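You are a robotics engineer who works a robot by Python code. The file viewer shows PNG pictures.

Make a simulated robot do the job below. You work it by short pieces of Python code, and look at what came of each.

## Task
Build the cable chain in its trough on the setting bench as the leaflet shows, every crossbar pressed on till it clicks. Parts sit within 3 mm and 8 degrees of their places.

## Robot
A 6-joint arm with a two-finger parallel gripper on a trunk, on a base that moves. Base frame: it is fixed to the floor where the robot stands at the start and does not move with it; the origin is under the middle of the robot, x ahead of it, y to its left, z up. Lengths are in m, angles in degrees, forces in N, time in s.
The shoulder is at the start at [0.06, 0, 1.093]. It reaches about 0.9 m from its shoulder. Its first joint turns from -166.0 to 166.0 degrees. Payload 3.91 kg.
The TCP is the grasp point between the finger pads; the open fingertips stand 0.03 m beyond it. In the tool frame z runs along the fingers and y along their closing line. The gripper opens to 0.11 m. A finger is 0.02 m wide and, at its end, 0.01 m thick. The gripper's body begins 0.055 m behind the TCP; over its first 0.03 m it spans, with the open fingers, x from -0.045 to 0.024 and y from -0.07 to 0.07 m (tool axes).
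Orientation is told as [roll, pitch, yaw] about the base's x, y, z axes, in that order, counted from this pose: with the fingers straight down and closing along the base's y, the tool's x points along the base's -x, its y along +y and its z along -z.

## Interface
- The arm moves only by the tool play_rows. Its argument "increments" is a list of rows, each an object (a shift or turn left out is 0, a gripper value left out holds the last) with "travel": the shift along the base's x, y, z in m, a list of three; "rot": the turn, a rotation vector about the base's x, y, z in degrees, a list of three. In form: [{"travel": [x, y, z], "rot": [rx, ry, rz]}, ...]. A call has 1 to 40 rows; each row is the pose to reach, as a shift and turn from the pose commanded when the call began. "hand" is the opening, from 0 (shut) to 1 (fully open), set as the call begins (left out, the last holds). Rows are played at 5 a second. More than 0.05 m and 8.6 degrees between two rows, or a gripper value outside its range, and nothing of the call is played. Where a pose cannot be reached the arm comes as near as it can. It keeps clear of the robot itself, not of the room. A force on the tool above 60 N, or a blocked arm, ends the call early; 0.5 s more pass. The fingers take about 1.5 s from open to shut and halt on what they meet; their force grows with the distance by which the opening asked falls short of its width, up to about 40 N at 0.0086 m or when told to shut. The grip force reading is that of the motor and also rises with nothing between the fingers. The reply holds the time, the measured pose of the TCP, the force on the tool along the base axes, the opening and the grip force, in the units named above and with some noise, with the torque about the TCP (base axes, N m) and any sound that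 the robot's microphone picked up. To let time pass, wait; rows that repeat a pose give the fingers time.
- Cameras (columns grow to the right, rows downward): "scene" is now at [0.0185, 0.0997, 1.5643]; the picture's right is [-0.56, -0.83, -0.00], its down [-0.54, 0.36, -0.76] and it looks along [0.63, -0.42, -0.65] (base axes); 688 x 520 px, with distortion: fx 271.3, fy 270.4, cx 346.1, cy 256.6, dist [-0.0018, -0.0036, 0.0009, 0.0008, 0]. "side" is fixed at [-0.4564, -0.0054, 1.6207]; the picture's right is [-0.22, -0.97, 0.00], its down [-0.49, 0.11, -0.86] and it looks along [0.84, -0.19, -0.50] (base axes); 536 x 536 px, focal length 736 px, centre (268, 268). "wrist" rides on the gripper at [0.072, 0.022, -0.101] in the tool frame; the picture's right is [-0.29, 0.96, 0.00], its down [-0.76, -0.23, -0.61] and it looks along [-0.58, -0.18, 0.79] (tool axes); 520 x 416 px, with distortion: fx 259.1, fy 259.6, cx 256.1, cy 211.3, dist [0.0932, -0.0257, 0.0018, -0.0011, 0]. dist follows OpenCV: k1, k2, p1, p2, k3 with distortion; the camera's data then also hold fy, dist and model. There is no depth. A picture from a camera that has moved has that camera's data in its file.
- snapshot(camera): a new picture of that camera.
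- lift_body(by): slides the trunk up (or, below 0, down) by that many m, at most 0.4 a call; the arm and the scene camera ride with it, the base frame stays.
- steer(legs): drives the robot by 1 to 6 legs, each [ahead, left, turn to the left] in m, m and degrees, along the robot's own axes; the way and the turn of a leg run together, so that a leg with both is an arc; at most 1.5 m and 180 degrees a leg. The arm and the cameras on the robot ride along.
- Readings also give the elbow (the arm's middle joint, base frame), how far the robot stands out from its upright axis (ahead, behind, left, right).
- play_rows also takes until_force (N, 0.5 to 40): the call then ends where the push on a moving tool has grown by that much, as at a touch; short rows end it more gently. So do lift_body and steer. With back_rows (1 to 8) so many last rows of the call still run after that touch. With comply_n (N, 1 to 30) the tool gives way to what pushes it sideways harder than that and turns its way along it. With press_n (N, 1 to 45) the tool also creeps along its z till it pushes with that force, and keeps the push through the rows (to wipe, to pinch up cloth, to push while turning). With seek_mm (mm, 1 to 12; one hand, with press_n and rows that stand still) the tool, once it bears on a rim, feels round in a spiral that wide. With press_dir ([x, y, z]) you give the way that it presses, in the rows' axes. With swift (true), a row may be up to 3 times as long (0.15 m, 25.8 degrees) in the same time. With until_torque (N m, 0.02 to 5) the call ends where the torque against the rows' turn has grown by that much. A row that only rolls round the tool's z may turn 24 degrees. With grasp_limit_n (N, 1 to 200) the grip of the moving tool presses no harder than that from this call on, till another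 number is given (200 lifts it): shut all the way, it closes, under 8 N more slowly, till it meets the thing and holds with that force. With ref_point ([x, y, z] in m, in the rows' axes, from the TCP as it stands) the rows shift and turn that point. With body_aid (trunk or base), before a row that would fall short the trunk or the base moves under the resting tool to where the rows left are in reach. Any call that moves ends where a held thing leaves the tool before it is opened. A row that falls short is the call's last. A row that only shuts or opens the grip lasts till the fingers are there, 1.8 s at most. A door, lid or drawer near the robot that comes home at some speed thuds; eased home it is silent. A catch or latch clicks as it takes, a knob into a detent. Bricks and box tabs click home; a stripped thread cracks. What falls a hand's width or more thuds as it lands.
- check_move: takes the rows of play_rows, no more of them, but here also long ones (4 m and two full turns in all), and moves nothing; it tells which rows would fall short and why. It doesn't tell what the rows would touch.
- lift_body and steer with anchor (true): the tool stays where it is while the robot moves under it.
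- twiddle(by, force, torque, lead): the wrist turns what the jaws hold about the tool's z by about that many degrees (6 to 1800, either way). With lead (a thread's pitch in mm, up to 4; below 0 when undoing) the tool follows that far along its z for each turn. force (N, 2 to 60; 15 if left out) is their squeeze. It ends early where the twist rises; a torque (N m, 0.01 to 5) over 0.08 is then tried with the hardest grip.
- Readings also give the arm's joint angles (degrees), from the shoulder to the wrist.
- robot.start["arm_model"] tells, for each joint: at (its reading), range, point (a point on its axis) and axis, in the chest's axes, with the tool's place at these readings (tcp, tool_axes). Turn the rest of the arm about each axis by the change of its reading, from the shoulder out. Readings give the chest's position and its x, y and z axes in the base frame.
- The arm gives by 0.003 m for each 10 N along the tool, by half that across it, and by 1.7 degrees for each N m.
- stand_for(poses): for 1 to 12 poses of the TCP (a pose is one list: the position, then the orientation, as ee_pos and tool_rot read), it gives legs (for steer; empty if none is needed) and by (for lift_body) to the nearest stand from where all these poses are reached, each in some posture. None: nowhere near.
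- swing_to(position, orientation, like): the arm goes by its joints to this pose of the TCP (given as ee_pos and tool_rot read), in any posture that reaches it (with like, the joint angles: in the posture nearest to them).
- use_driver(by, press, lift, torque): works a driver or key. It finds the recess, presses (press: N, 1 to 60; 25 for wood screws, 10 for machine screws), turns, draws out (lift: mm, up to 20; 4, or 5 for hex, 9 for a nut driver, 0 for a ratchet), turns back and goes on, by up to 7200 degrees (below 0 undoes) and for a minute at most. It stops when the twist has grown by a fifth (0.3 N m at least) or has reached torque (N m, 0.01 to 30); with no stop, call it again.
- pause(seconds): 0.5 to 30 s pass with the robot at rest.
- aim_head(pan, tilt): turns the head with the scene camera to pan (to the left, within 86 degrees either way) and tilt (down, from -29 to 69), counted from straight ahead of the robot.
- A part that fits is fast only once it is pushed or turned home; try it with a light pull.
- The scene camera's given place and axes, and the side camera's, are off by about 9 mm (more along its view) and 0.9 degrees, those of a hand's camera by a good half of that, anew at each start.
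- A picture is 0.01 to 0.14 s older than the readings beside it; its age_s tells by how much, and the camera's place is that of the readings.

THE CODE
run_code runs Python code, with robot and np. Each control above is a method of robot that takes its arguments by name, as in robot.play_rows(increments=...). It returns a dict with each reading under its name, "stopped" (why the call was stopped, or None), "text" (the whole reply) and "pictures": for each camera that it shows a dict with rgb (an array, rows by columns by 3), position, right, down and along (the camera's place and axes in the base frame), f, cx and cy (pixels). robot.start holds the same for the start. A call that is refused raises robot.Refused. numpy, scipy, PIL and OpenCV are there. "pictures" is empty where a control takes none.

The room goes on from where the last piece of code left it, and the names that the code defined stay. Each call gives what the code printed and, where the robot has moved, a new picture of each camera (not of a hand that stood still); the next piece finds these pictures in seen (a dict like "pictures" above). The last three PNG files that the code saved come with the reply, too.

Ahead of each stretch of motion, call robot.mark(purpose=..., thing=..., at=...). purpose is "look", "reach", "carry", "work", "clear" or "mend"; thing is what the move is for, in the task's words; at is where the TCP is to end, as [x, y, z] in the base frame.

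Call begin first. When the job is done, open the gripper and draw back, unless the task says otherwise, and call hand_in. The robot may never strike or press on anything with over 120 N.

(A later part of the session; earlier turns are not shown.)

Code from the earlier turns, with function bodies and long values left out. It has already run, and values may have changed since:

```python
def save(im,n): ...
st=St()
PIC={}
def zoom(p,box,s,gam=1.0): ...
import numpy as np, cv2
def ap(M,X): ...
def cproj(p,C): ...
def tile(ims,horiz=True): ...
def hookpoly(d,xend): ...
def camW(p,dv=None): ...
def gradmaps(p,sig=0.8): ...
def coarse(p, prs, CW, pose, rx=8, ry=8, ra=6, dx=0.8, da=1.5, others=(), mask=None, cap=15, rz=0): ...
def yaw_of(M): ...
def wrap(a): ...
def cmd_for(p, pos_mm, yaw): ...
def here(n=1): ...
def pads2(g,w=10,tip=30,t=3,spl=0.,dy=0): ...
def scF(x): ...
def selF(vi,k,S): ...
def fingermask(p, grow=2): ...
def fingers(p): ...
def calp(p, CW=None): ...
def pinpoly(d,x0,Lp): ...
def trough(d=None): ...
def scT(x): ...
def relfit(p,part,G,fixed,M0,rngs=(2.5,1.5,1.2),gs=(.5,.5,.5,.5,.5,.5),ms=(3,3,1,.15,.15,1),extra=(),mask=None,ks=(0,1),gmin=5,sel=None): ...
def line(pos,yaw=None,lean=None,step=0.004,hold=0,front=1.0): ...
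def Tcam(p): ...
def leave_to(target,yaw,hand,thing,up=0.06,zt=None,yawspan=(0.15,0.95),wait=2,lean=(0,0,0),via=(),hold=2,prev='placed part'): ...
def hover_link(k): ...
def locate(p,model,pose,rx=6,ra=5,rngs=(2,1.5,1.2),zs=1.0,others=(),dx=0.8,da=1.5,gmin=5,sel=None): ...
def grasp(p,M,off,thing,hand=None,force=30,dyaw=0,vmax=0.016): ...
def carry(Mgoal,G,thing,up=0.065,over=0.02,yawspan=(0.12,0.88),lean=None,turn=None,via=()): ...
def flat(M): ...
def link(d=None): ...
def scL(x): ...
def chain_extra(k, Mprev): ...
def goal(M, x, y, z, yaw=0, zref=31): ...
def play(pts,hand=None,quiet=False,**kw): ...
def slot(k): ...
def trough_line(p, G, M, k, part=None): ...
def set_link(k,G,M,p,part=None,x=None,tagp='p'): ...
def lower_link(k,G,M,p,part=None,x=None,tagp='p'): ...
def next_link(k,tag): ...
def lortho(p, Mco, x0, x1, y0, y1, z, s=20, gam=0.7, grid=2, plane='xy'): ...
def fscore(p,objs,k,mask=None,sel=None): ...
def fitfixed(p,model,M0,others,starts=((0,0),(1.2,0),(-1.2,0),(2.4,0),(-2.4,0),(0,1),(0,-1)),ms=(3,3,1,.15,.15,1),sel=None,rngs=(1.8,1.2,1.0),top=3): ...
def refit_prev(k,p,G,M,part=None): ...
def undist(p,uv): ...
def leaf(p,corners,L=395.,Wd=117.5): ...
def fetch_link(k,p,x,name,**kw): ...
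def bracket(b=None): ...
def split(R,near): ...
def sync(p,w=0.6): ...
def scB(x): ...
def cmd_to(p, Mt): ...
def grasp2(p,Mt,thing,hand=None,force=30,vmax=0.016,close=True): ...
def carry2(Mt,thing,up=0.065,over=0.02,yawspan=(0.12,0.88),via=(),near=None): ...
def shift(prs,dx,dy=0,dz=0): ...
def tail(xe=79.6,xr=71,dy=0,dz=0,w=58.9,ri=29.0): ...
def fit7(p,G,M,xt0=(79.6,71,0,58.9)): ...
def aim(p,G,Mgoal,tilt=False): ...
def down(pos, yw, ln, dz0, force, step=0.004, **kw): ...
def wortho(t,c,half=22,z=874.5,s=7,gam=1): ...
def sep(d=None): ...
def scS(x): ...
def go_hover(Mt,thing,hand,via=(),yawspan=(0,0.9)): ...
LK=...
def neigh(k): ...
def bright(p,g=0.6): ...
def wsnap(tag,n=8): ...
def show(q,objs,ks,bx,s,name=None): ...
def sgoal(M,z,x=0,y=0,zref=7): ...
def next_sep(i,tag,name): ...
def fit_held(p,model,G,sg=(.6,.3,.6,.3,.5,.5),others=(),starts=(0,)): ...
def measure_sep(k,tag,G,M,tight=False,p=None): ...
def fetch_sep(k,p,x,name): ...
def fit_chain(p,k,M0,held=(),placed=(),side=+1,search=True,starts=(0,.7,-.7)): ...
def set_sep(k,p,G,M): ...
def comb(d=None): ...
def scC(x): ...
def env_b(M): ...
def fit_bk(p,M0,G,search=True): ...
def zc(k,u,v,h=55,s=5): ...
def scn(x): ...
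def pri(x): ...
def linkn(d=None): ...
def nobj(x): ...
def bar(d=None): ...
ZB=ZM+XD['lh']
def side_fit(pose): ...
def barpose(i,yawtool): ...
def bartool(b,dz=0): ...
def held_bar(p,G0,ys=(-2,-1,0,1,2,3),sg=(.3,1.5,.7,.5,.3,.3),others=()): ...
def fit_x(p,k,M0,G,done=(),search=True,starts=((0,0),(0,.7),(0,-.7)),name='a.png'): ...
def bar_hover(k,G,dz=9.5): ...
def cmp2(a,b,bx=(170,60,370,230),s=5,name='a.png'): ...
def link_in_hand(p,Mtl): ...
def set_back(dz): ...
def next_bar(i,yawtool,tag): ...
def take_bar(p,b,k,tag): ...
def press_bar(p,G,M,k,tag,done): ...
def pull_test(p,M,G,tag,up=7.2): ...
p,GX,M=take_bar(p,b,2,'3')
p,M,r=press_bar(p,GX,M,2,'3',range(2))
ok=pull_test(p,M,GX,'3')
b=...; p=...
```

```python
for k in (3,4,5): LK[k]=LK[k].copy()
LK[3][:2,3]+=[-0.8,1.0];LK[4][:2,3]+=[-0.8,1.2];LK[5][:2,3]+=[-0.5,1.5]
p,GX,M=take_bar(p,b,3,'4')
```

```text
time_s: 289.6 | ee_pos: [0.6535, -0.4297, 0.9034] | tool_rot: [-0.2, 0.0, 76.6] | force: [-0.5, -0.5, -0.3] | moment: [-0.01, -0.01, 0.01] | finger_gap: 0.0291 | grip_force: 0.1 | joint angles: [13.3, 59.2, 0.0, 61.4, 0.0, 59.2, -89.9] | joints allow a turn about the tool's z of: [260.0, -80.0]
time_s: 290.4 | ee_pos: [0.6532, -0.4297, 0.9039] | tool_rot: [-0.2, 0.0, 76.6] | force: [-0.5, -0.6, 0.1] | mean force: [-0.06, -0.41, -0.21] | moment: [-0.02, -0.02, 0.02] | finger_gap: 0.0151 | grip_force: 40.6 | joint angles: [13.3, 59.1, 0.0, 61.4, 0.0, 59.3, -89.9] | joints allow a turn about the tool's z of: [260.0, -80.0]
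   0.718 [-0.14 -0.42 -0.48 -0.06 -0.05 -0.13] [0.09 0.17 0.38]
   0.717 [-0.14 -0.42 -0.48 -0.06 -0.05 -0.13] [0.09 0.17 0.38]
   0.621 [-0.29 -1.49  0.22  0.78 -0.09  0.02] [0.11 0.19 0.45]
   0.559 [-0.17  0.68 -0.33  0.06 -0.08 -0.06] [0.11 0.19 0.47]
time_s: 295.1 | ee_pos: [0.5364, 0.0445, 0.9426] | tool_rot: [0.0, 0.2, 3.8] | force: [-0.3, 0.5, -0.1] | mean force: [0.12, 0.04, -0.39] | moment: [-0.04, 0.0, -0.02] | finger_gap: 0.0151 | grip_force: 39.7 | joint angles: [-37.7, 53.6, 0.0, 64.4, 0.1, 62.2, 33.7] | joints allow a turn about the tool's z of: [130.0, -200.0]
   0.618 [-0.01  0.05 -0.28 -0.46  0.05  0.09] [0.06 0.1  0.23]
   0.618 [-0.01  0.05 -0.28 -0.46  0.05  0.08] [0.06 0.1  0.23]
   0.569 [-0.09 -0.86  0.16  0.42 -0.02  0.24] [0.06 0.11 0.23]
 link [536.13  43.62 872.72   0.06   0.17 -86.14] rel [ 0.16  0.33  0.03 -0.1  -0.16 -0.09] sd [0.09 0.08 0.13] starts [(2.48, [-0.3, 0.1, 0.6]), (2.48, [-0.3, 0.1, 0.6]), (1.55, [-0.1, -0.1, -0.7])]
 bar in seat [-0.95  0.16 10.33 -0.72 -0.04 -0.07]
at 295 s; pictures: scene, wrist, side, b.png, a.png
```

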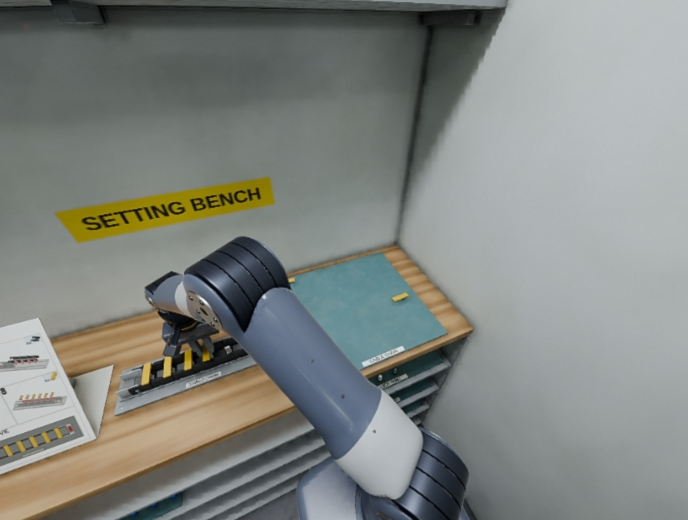

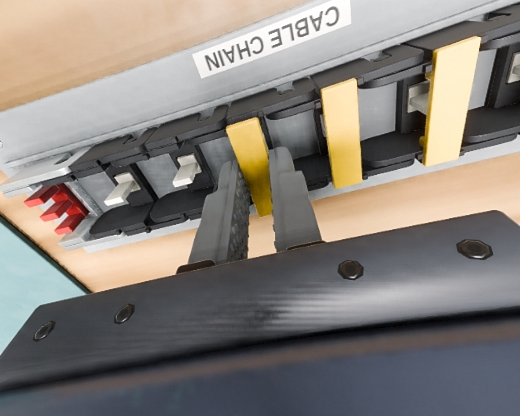

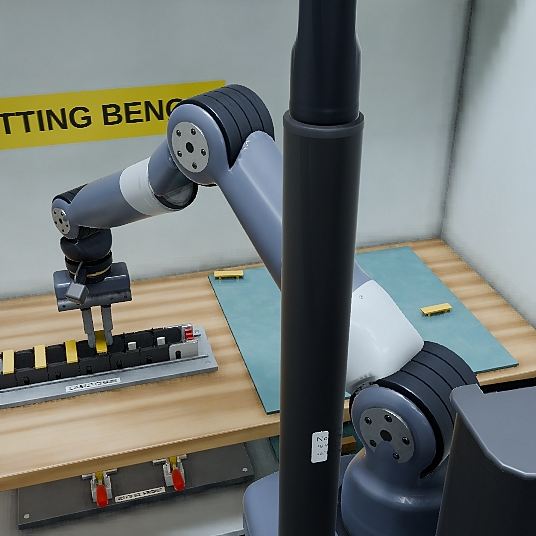

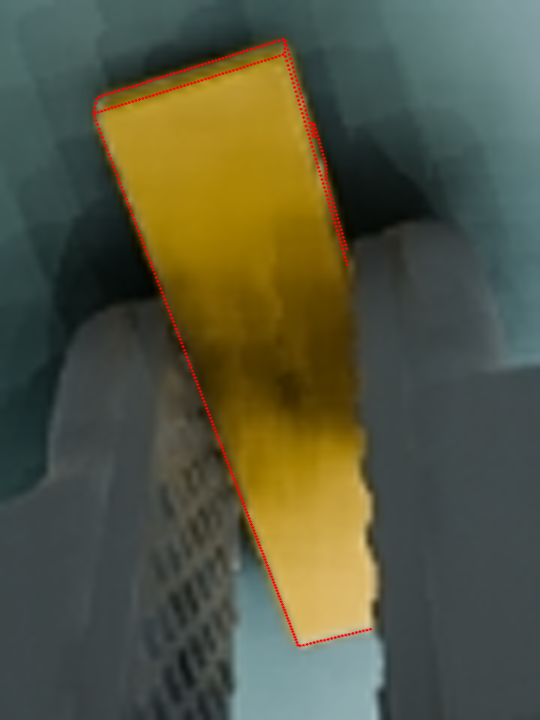

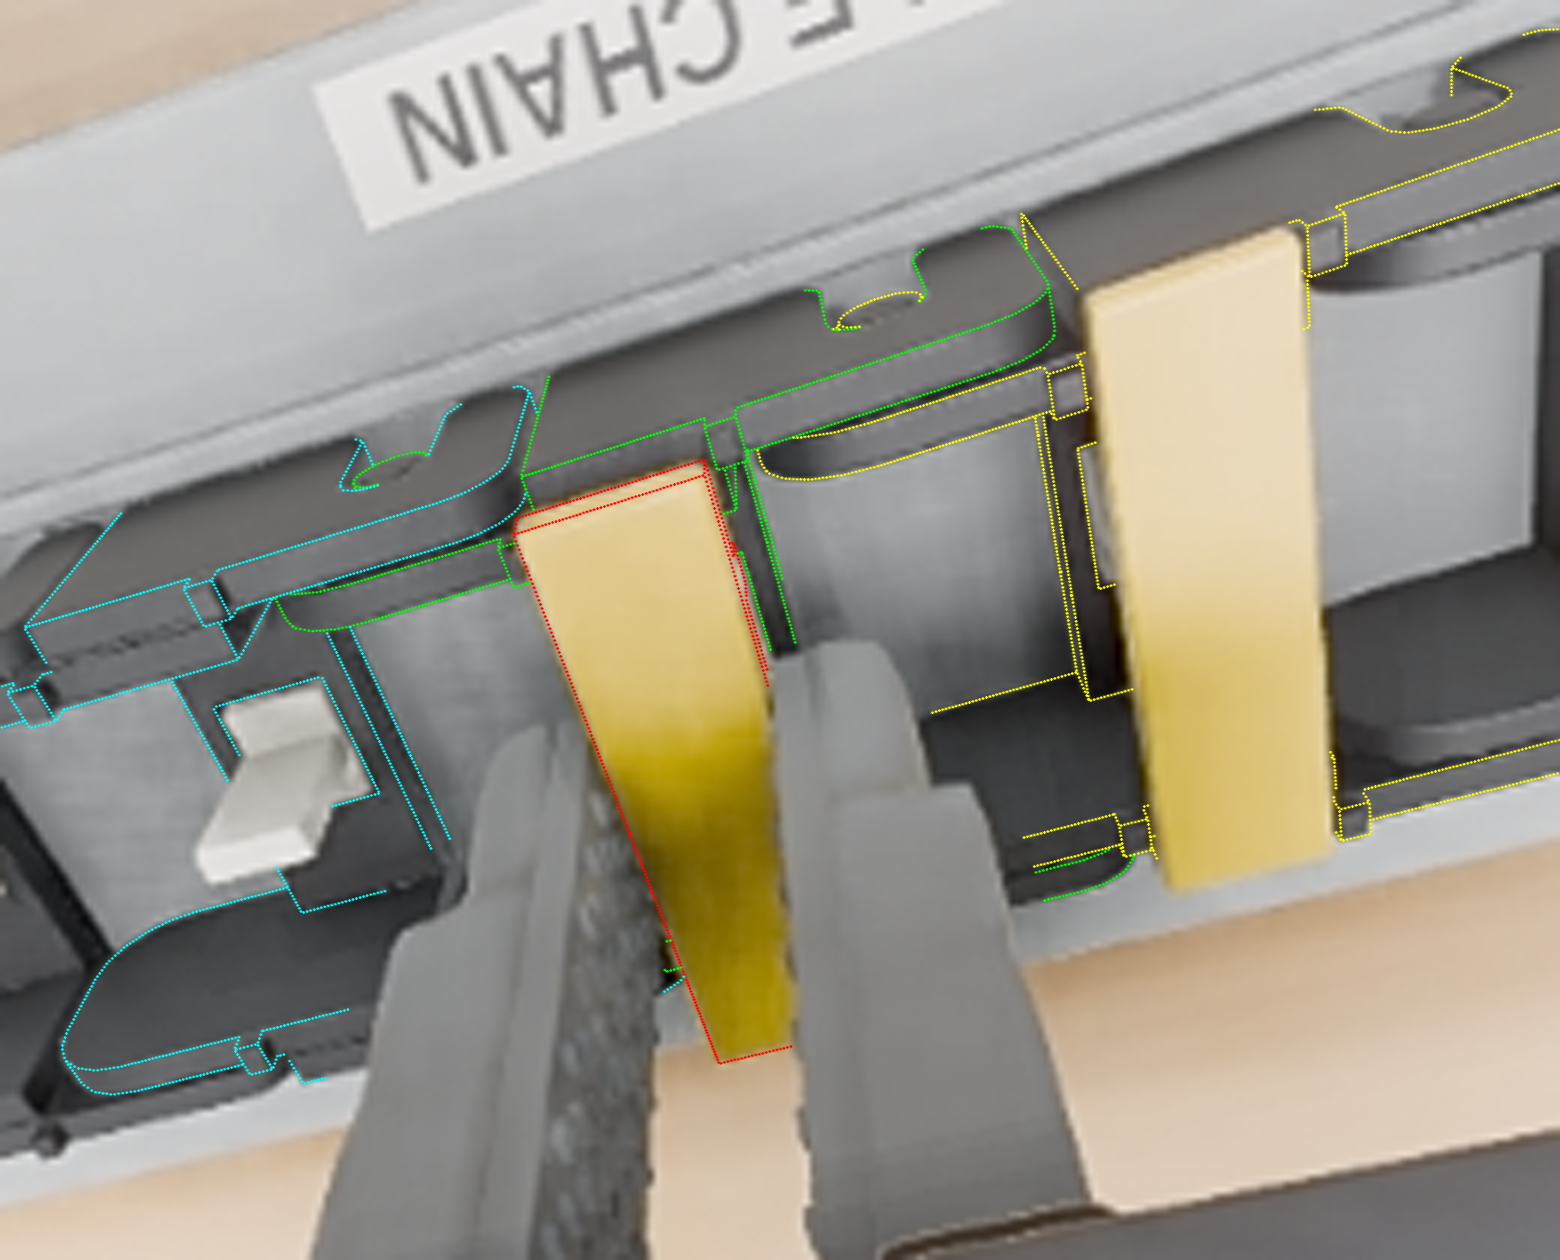

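```python
p,M,r=press_bar(p,GX,M,3,'4',range(3));print(st.p)
```

```text
shift mm [  0.22  -1.04 -15.83] turn [ 0.09 -0.71  0.07]
time_s: 296.9 | ee_pos: [0.5361, 0.0423, 0.9307] | tool_rot: [-0.2, 0.0, 4.0] | force: [-1.3, 0.4, 10.9] | moment: [-0.08, 0.03, -0.01] | finger_gap: 0.0148 | grip_force: 39.5 | joint angles: [-37.6, 54.6, 0.0, 64.8, 0.0, 60.7, 33.6] | joints allow a turn about the tool's z of: [130.0, -200.0] | heard: snap
 went down 11.9
   0.598 [ 0.02 -0.02 -0.17 -0.53 -0.02  0.04] [0.09 0.17 0.35]
 link [535.46  43.26 872.27  -0.     0.12 -86.32] rel [-0.05  0.    0.03 -0.52  0.11 -0.  ] sd [0.09 0.08 0.11] starts [(2.44, [-0.1, -0.3, 0.6]), (2.44, [-0.1, -0.3, 0.6]), (1.98, [0.0, -0.2, -0.3])]
 bar in seat [ 0.05  0.38 -0.39 -1.07 -0.17  0.25]
[0.53670646 0.04262387 0.92579206]
at 297 s; pictures: scene, wrist, side, a.png
```

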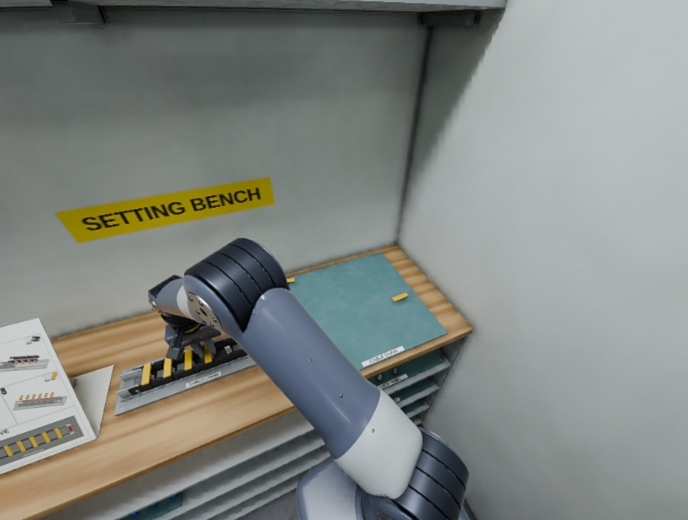

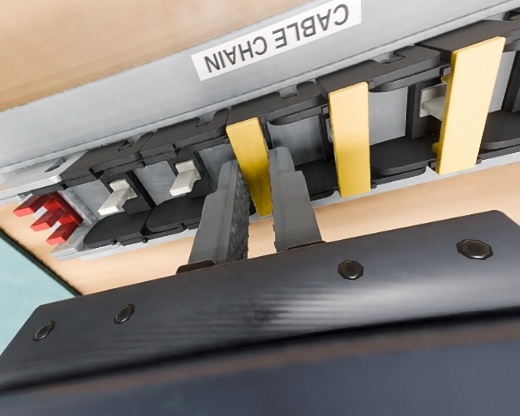

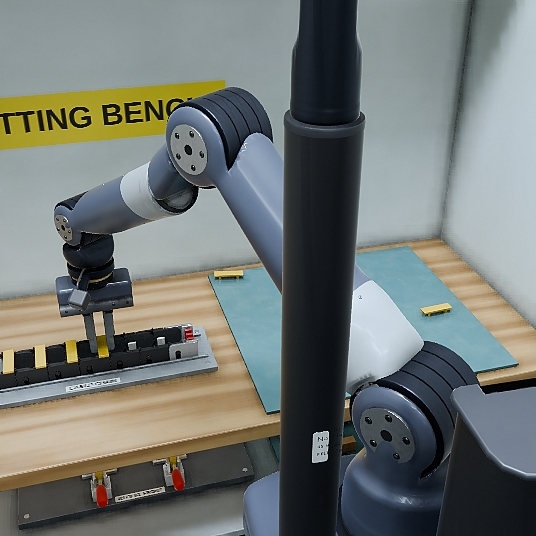

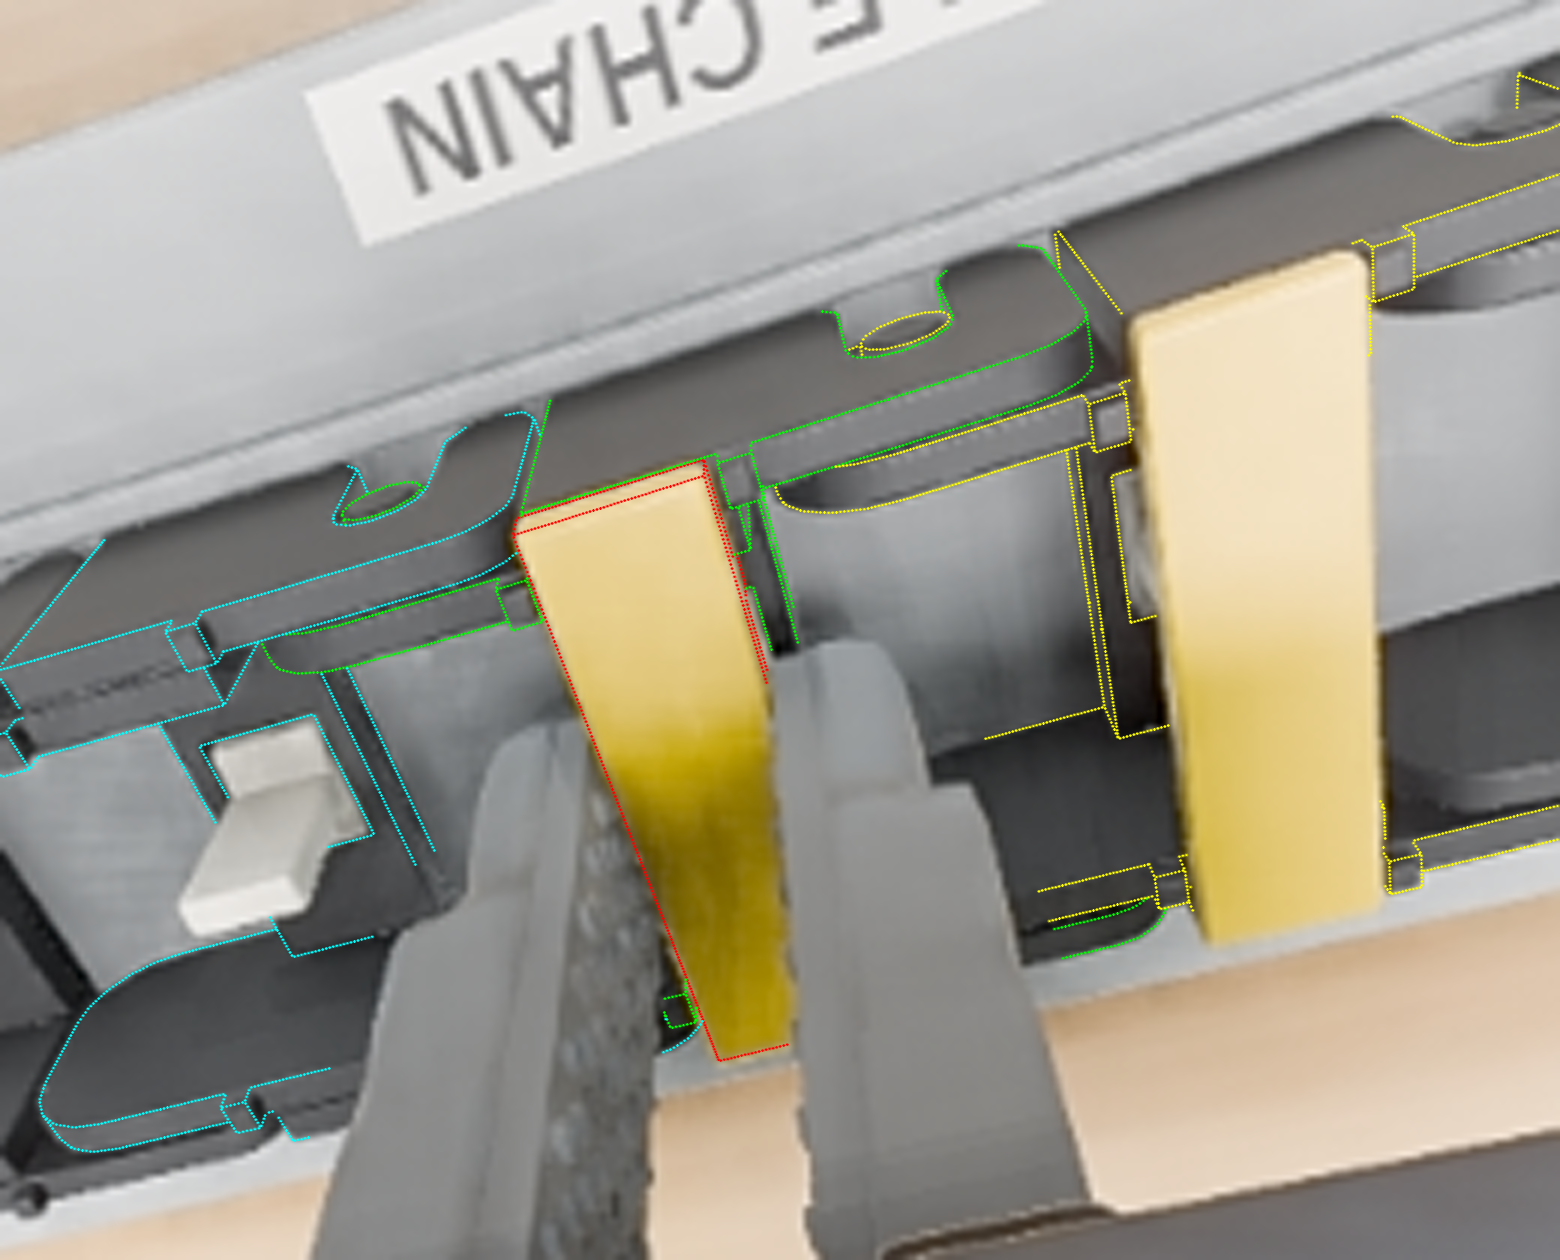

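```python
ok=pull_test(p,M,GX,'4')
if ok:
    r=set_back(2.9)
    p,b=next_bar(3,-84,'x5a')
```

```text
time_s: 297.7 | ee_pos: [0.5376, 0.0438, 0.9327] | tool_rot: [0.0, 0.2, 3.9] | force: [0.1, 2.9, -1.2] | moment: [0.11, -0.01, 0.01] | finger_gap: 0.0148 | grip_force: 40.2 | joint angles: [-37.4, 54.2, 0.0, 65.0, 0.3, 60.8, 33.3] | joints allow a turn about the tool's z of: [130.0, -200.0]
 rose 2.0 link score by drop [0.51 0.41 0.29 0.27]
time_s: 298.3 | ee_pos: [0.5383, 0.042, 0.9317] | tool_rot: [-0.1, 0.2, 3.8] | force: [-0.6, 0.5, 1.3] | moment: [0.02, 0.02, 0.0] | finger_gap: 0.0148 | grip_force: 40.0 | joint angles: [-37.5, 54.5, 0.0, 64.8, 0.1, 60.9, 33.5] | joints allow a turn about the tool's z of: [130.0, -200.0]
time_s: 304.3 | ee_pos: [0.5615, -0.5519, 0.9331] | tool_rot: [-0.3, 0.2, -83.7] | force: [-0.5, 0.5, 0.7] | mean force: [-0.05, -0.03, 0.27] | moment: [0.0, 0.0, 0.01] | finger_gap: 0.0287 | grip_force: 0.1 | joint angles: [28.6, 51.2, 0.0, 71.3, 0.0, 57.8, 55.0] | joints allow a turn about the tool's z of: [110.0, -220.0]
fit: v0k0 n136 0.15
 located [ 562.36 -550.59  875.37 -173.95] sd [0.06 0.11 0.27 0.17] off guess [ 0.4  0.8 -0.  -0.2] score 14.9
at 304 s; pictures: scene, wrist, side, b.png, a.png
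```

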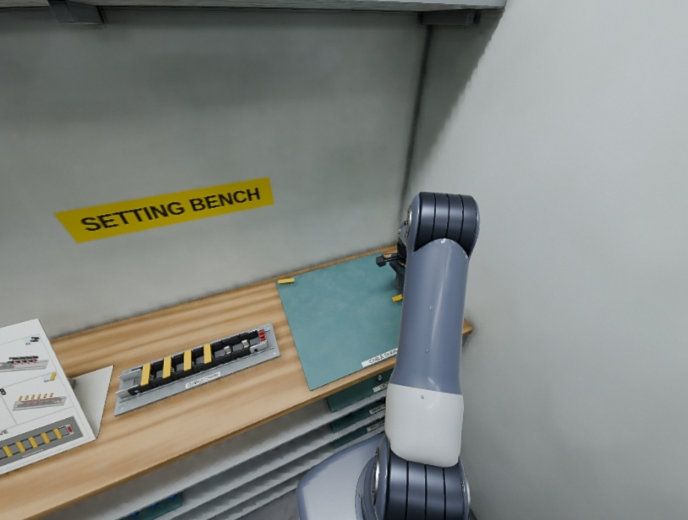

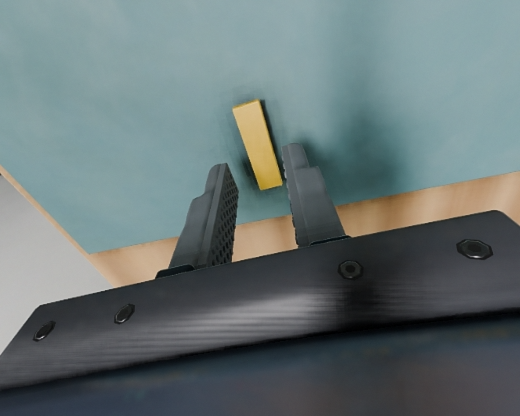

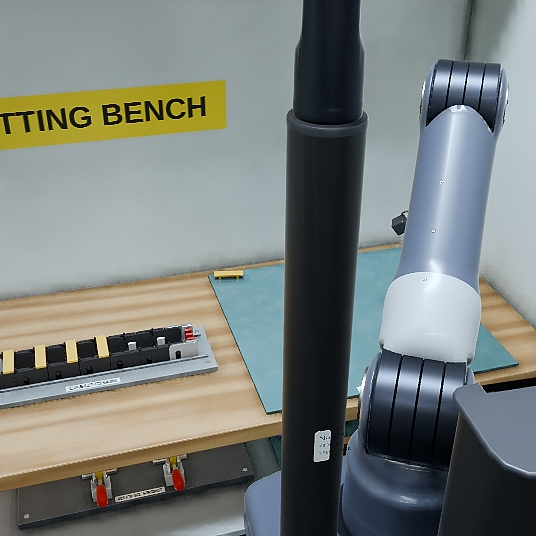

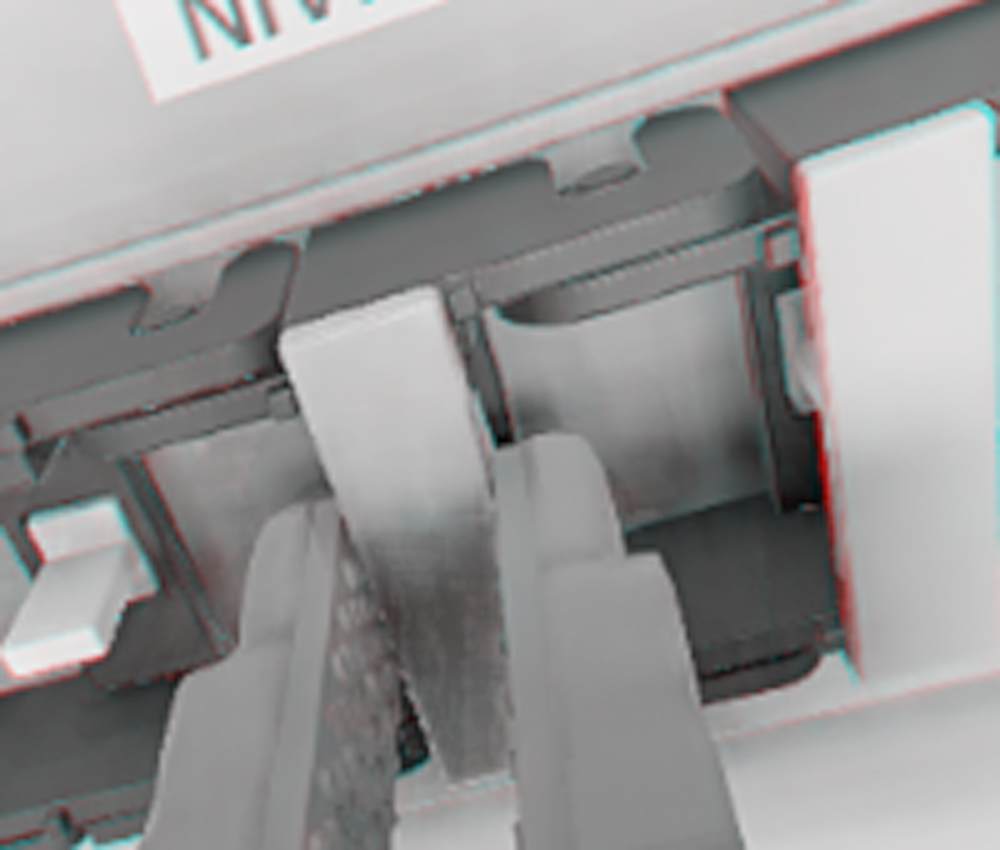

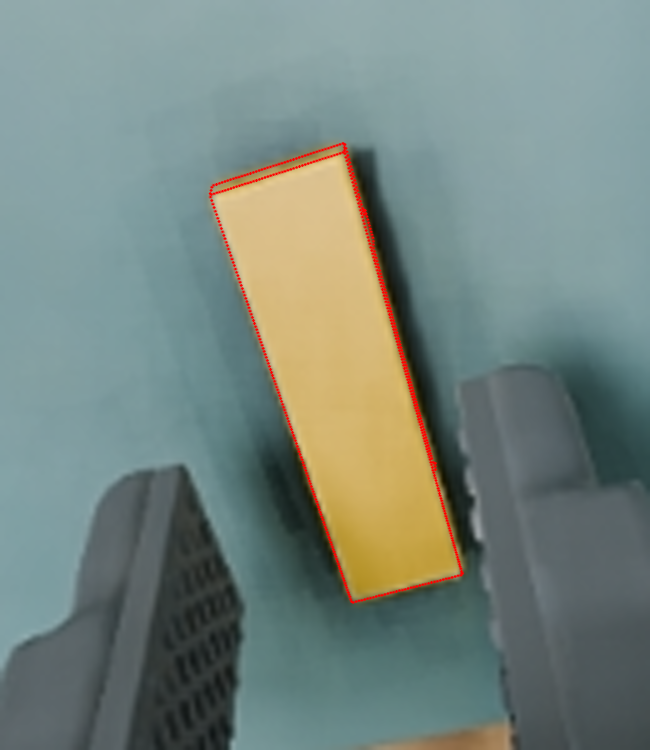

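```python
p,GX,M=take_bar(p,b,4,'5')
```

```text
time_s: 305.2 | ee_pos: [0.5644, -0.5498, 0.9017] | tool_rot: [-0.3, 0.2, -83.7] | force: [0.4, 0.4, -0.4] | moment: [0.01, -0.01, 0.02] | finger_gap: 0.0287 | grip_force: 0.0 | joint angles: [28.4, 54.3, 0.0, 71.5, 0.0, 54.5, 55.1] | joints allow a turn about the tool's z of: [110.0, -220.0]
time_s: 305.9 | ee_pos: [0.5607, -0.5507, 0.9037] | tool_rot: [-0.3, 0.2, -83.7] | force: [-0.6, 1.1, 0.0] | mean force: [0.26, -0.13, -0.18] | moment: [-0.03, -0.01, -0.02] | finger_gap: 0.0149 | grip_force: 40.4 | joint angles: [28.5, 54.3, 0.0, 71.5, 0.0, 54.6, 55.1] | joints allow a turn about the tool's z of: [110.0, -220.0]
   0.736 [-0.07 -0.03 -0.21  0.07 -0.06 -0.35] [0.09 0.18 0.38]
   0.625 [-0.04  1.08 -0.25  0.08 -0.07 -0.33] [0.1  0.19 0.43]
   0.584 [-0.1  -1.17 -0.04  0.17 -0.08 -0.35] [0.1  0.2  0.41]
   0.582 [-0.09 -1.17 -0.05  0.16 -0.07 -0.35] [0.1  0.2  0.41]
time_s: 311.0 | ee_pos: [0.5393, -0.0061, 0.9418] | tool_rot: [-0.2, 0.3, 3.8] | force: [-1.0, -0.3, -0.1] | mean force: [-0.15, -0.18, 0.18] | moment: [0.04, 0.02, 0.01] | finger_gap: 0.0149 | grip_force: 39.9 | joint angles: [-33.4, 50.2, 0.0, 71.2, -0.2, 58.9, 29.5] | joints allow a turn about the tool's z of: [140.0, -200.0]
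   0.644 [-0.1  -0.04 -0.36 -0.49 -0.01  0.28] [0.06 0.1  0.23]
   0.584 [-0.14 -0.89  0.05  0.32 -0.05  0.32] [0.07 0.11 0.23]
   0.501 [-0.18  1.02  0.01 -0.19 -0.03  0.33] [0.07 0.11 0.26]
 link [539.93  -5.09 873.14   0.09   0.12 -86.33] rel [ 0.53  0.19 -0.02 -0.09  0.3   0.02] sd [0.11 0.08 0.12] starts [(2.42, [-0.1, 0.0, 0.0]), (2.39, [-0.1, 0.0, 0.0]), (2.15, [-0.2, -0.1, 0.6])]
 bar in seat [ 0.11 -0.13 10.11 -0.65 -0.31  0.06]
at 311 s; pictures: scene, wrist, side, b.png, a.png
```

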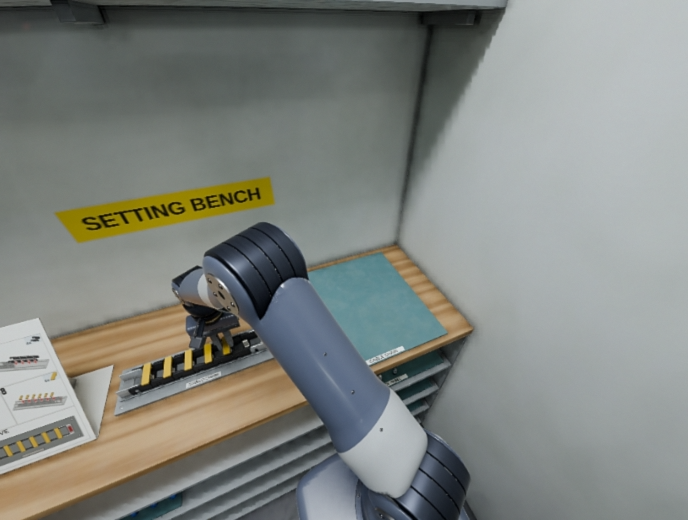

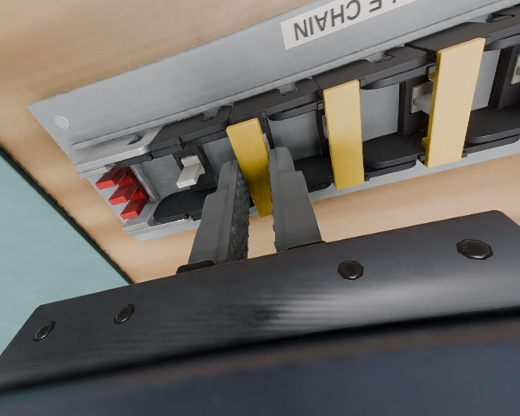

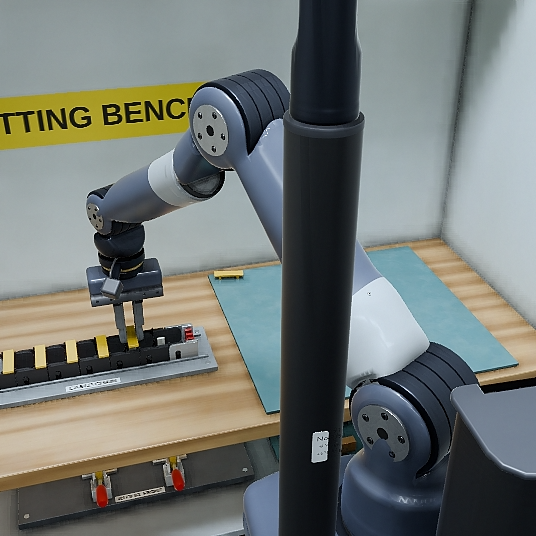

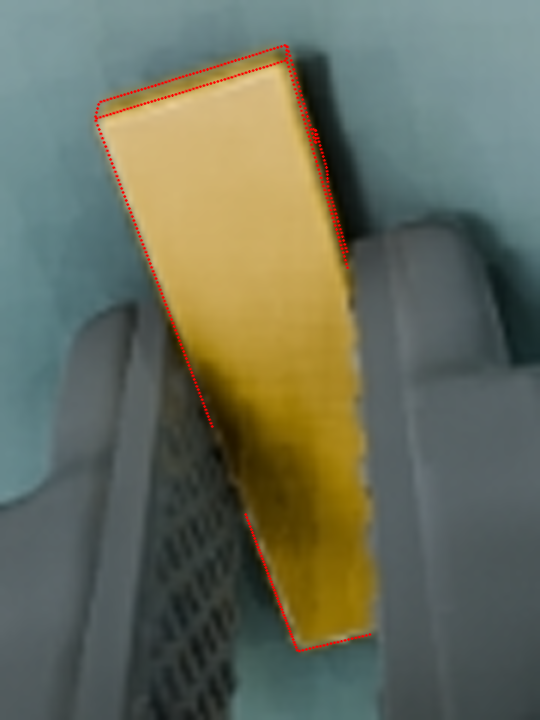

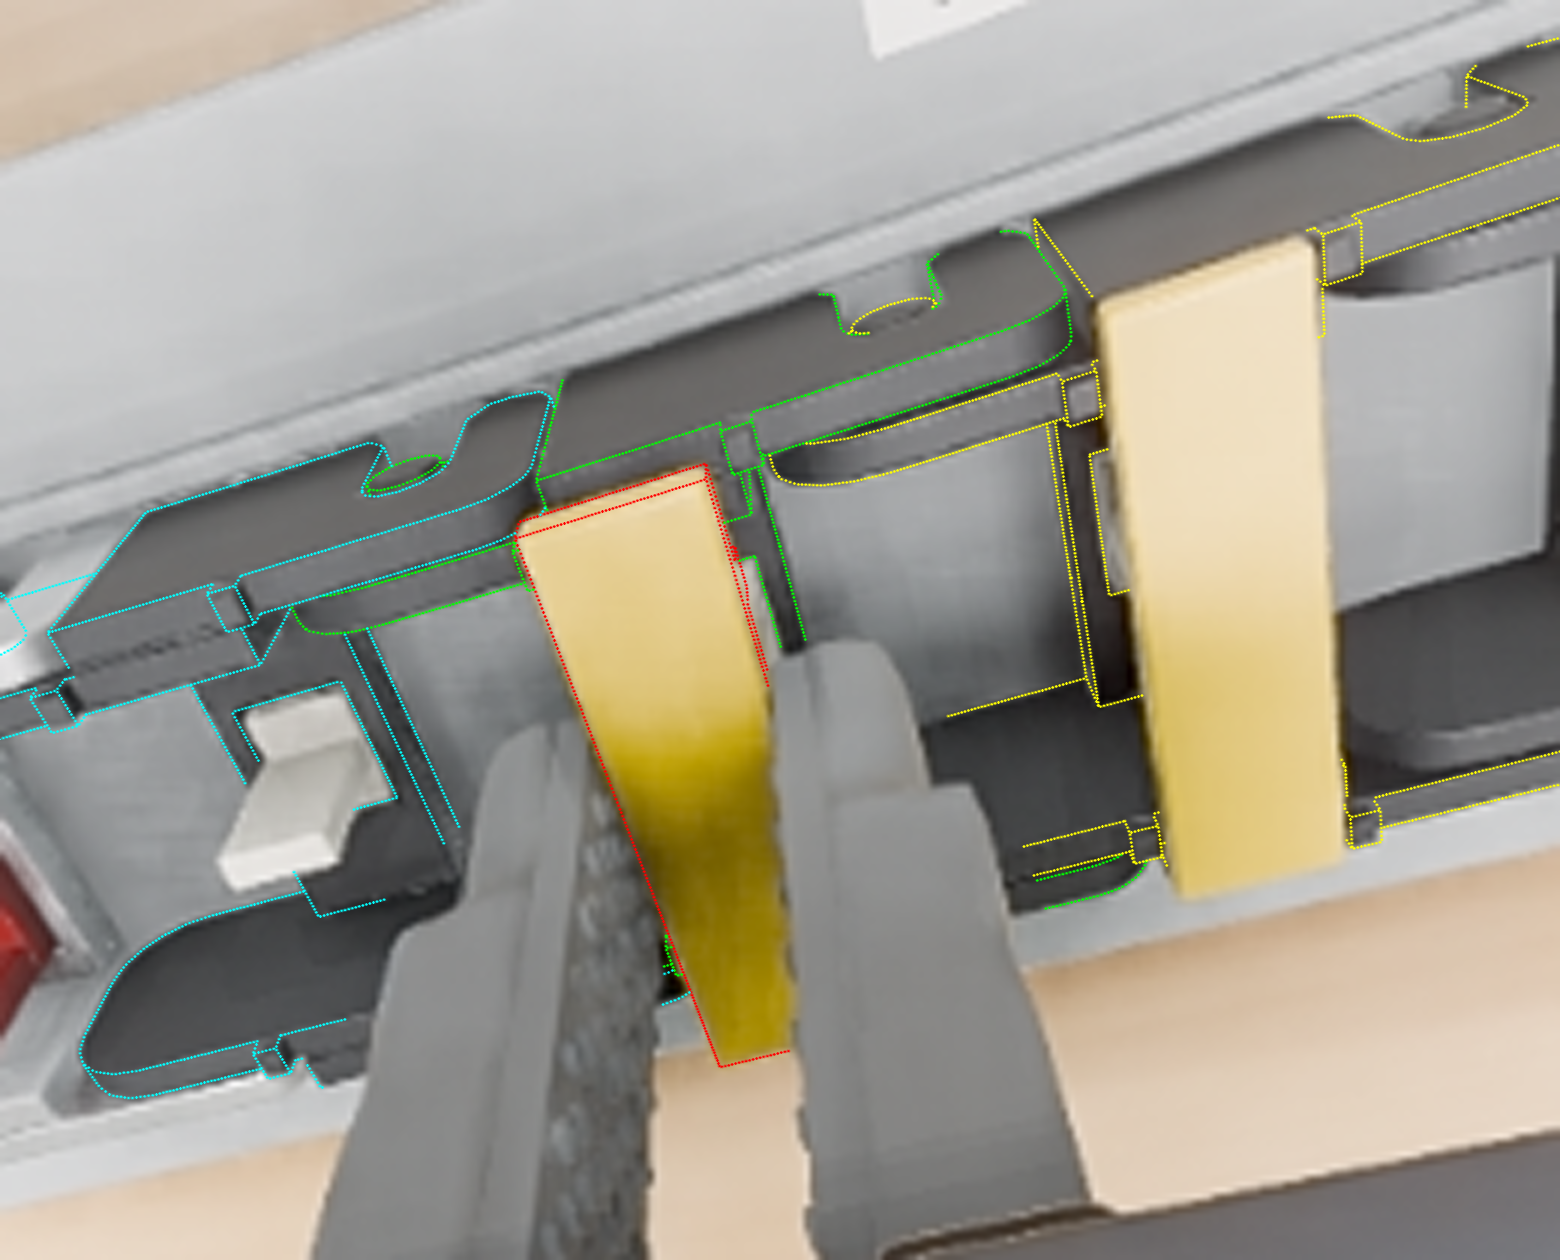

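```python
p,M,r=press_bar(p,GX,M,4,'5',range(4));print(st.p)
```

```text
shift mm [  0.43   0.04 -15.61] turn [ 0.35 -0.63 -0.06]
time_s: 312.6 | ee_pos: [0.5389, -0.0048, 0.9315] | tool_rot: [-0.1, 0.2, 3.8] | force: [-0.3, 0.9, 11.2] | moment: [-0.03, 0.09, 0.0] | finger_gap: 0.0149 | grip_force: 40.2 | joint angles: [-33.3, 51.3, 0.0, 71.2, -0.1, 57.6, 29.5] | joints allow a turn about the tool's z of: [140.0, -200.0] | heard: snap
 went down 10.3
   0.643 [ 0.06 -0.01 -0.17 -0.36 -0.03 -0.06] [0.09 0.17 0.35]
 link [539.02  -4.45 873.18   0.17   0.13 -86.32] rel [ 0.36  0.14 -0.03 -0.2   0.17  0.11] sd [0.08 0.07 0.1 ] starts [(2.45, [-0.2, -0.1, 0.0]), (2.45, [-0.3, -0.1, 0.0]), (1.76, [-0.1, 0.6, -0.3])]
 bar in seat [-0.07  0.3  -0.1  -0.93 -0.28  0.02]
[ 0.53960036 -0.00475518  0.92574425]
at 313 s; pictures: scene, wrist, side, a.png
```

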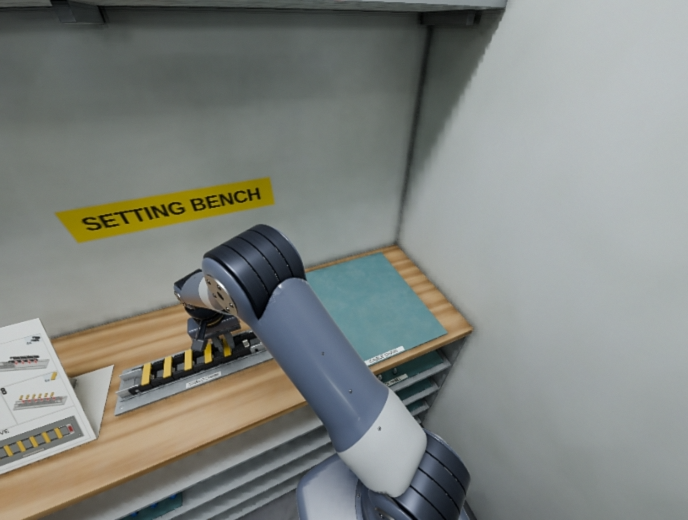

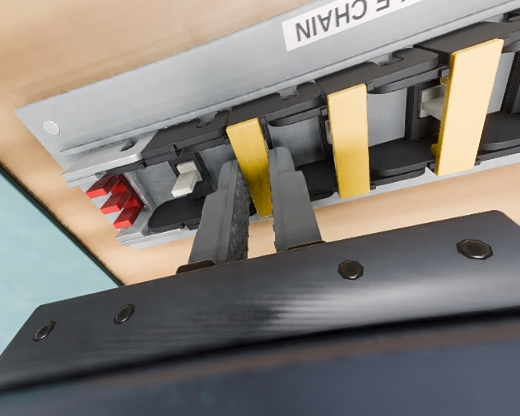

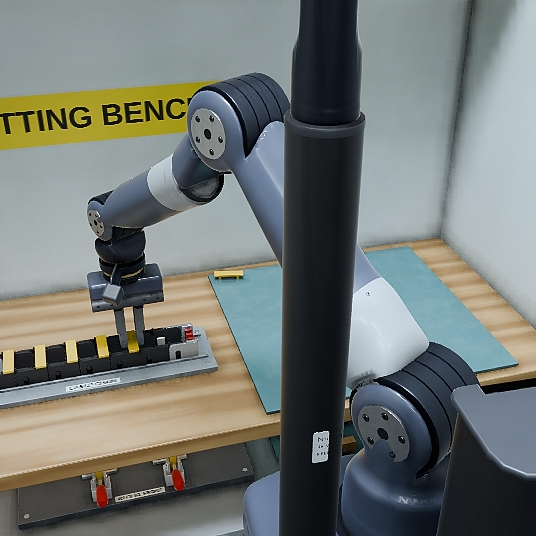

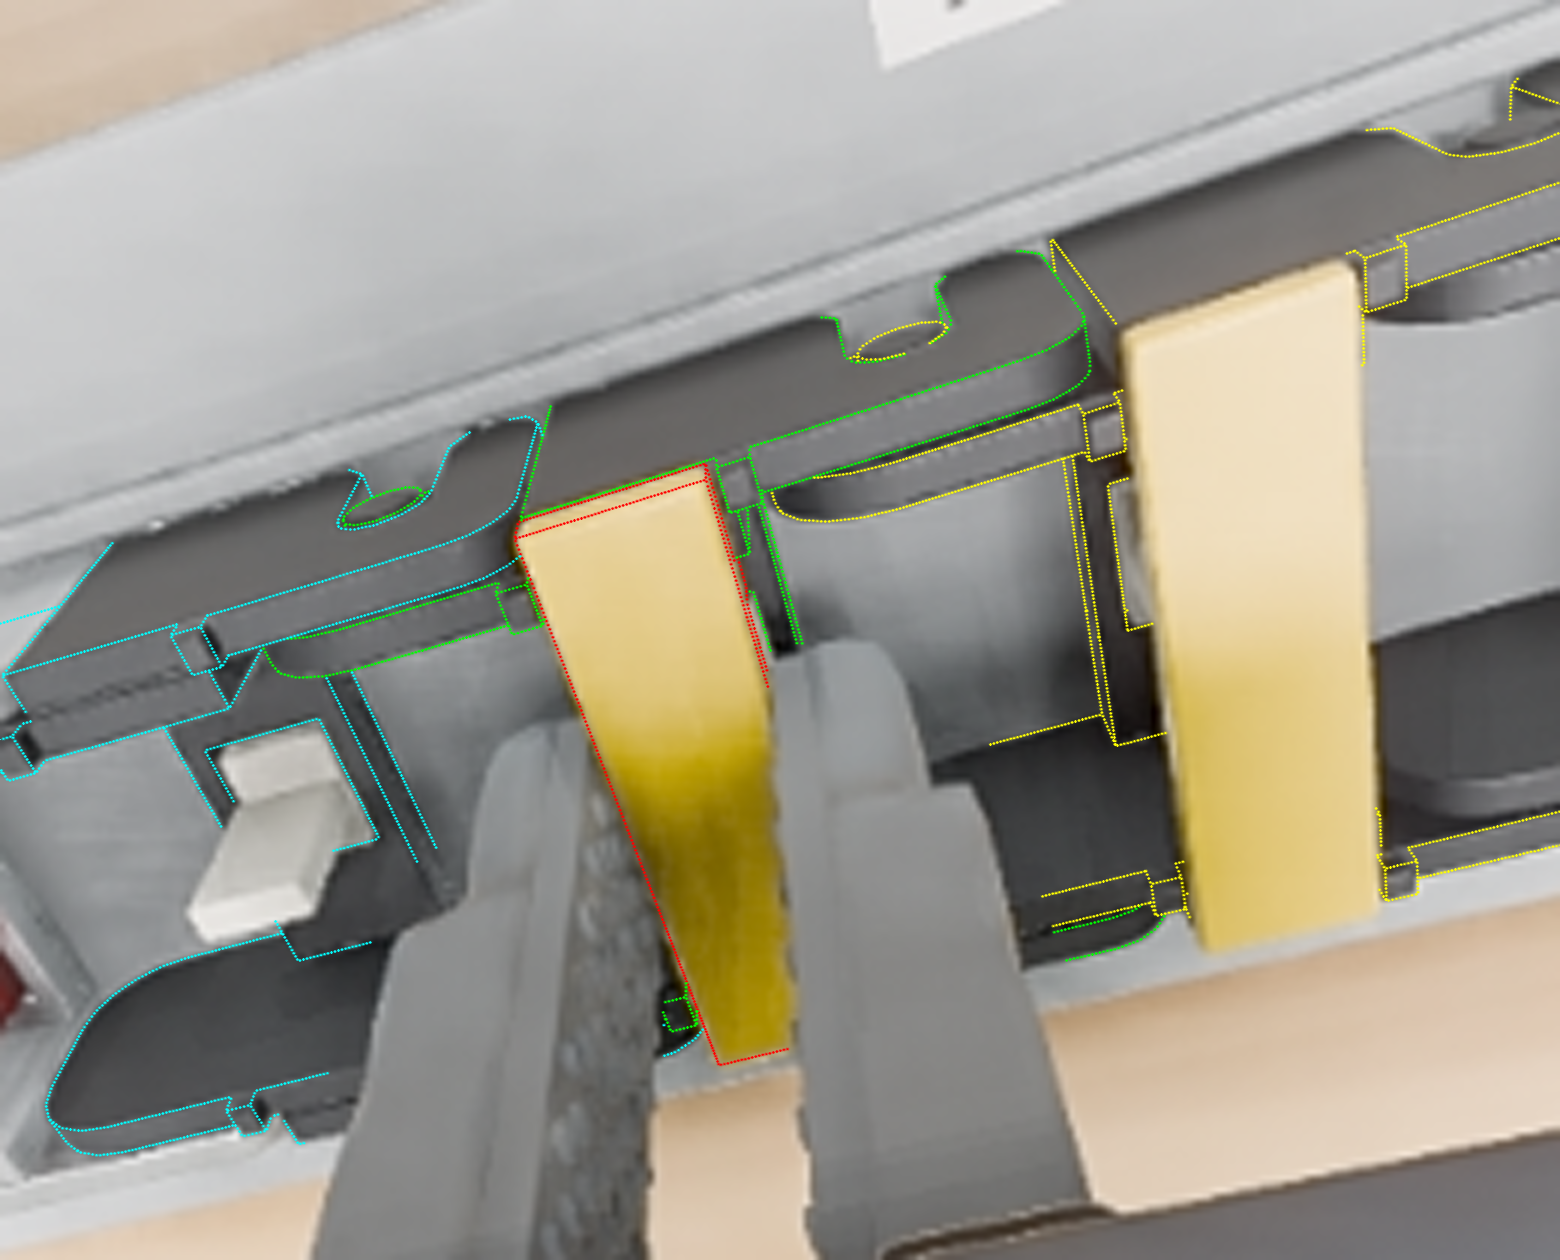

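```python
ims=[]
for k in ['x2a','x2c']:
    q=PIC[k];print(k,end=' ')
    x0=locate(q,bar(),np.array([764,-204,ZB,167.6]),rx=10,ra=6,dx=1.,da=2,zs=.3)
    C=camW(q);uv=cproj(q,ap(C,np.array([x0[:3]])))[0];u0=int(np.clip(uv[0]-40,0,440));v0=int(np.clip(uv[1]-50,0,336))
    ims.append(show(q,locate.sc[1],[0],(u0,v0,u0+80,v0+80),6))
save(tile(ims),'b.png')
ims=[]
for k in ['x4a','x5a','x2a','k1']:
    q=PIC[k];ims.append(lortho(q,camW(q),760,860,-640,-100,867,s=2.2,gam=.8,grid=10))
save(tile(ims),'a.png')
print(robot.start['arm_model'])
```

```text
x2a Traceback (most recent call last):
  File "code115", line 4, in <module>
    x0=locate(q,bar(),np.array([764,-204,ZB,167.6]),rx=10,ra=6,dx=1.,da=2,zs=.3)
  File "code31", line 16, in locate
    q=coarse(p,model,C,pose,rx=rx,ry=rx,ra=ra,others=oth,mask=MB,dx=dx,da=da)
TypeError: 'NoneType' object is not subscriptable
at 313 s; pictures: none, as the robot has not moved
```

```python
for k in ['x2a','x2c']:
    q=PIC[k];print(k,cproj(q,ap(camW(q),np.array([[764,-204,ZB+3.5],[764-6,-204-27,ZB+3.5]]))))
q=PIC['x2a']
im1=lortho(q,camW(q),720,810,-260,-170,ZB+3.55,s=8,gam=.8,grid=5)
save(tile([im1,zoom(q,(0,230,200,330),5)]),'b.png')
ims=[]
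for k in ['x4a','x5a','x2a','k1']:
    q=PIC[k];ims.append(lortho(q,camW(q),740,880,-640,-100,867,s=2.2,gam=.8,grid=10))
save(tile(ims),'a.png')
print(robot.start['arm_model'])
```

```text
x2a [[736.46483047  85.50724824]
 [666.03092004 120.83806935]]
x2c [[835.3531798  103.23337685]
 [739.73926212 144.3053337 ]]
{'at': [75.06, 18.58, 0.0, 85.26, 0.01, 76.16, -75.09], 'range': [[-164.0, 164.0], [-84.0, 118.0], [0.0, 0.0], [2.0, 152.0], [-164.0, 164.0], [-115.0, 115.0], [-172.0, 172.0]], 'point': [[0.0601, 0.0003, -0.1655], [0.0601, 0.0004, 0.0002], [0.0691, -0.0332, 0.1037], [0.0827, -0.0841, 0.3548], [0.1077, -0.178, 0.3], [0.1649, -0.3924, 0.2454], [0.1649, -0.3924, 0.1754]], 'axis': [[-0.0001, -0.0003, -1.0], [0.9662, 0.2578, -0.0002], [0.0, 0.0, 0.0], [0.9662, 0.2578, -0.0002], [0.2503, -0.9382, -0.2389], [0.9662, 0.2578, -0.0001], [0.0, -0.0004, -1.0]], 'slides': [False, False, False, False, False, False, False], 'tcp': [0.1649, -0.3925, 0.0404], 'tool_axes': [[-1.0, -0.0004, 0.0], [-0.0004, 1.0, -0.0004], [0.0, -0.0004, -1.0]]}
at 313 s; pictures: b.png, a.png
```

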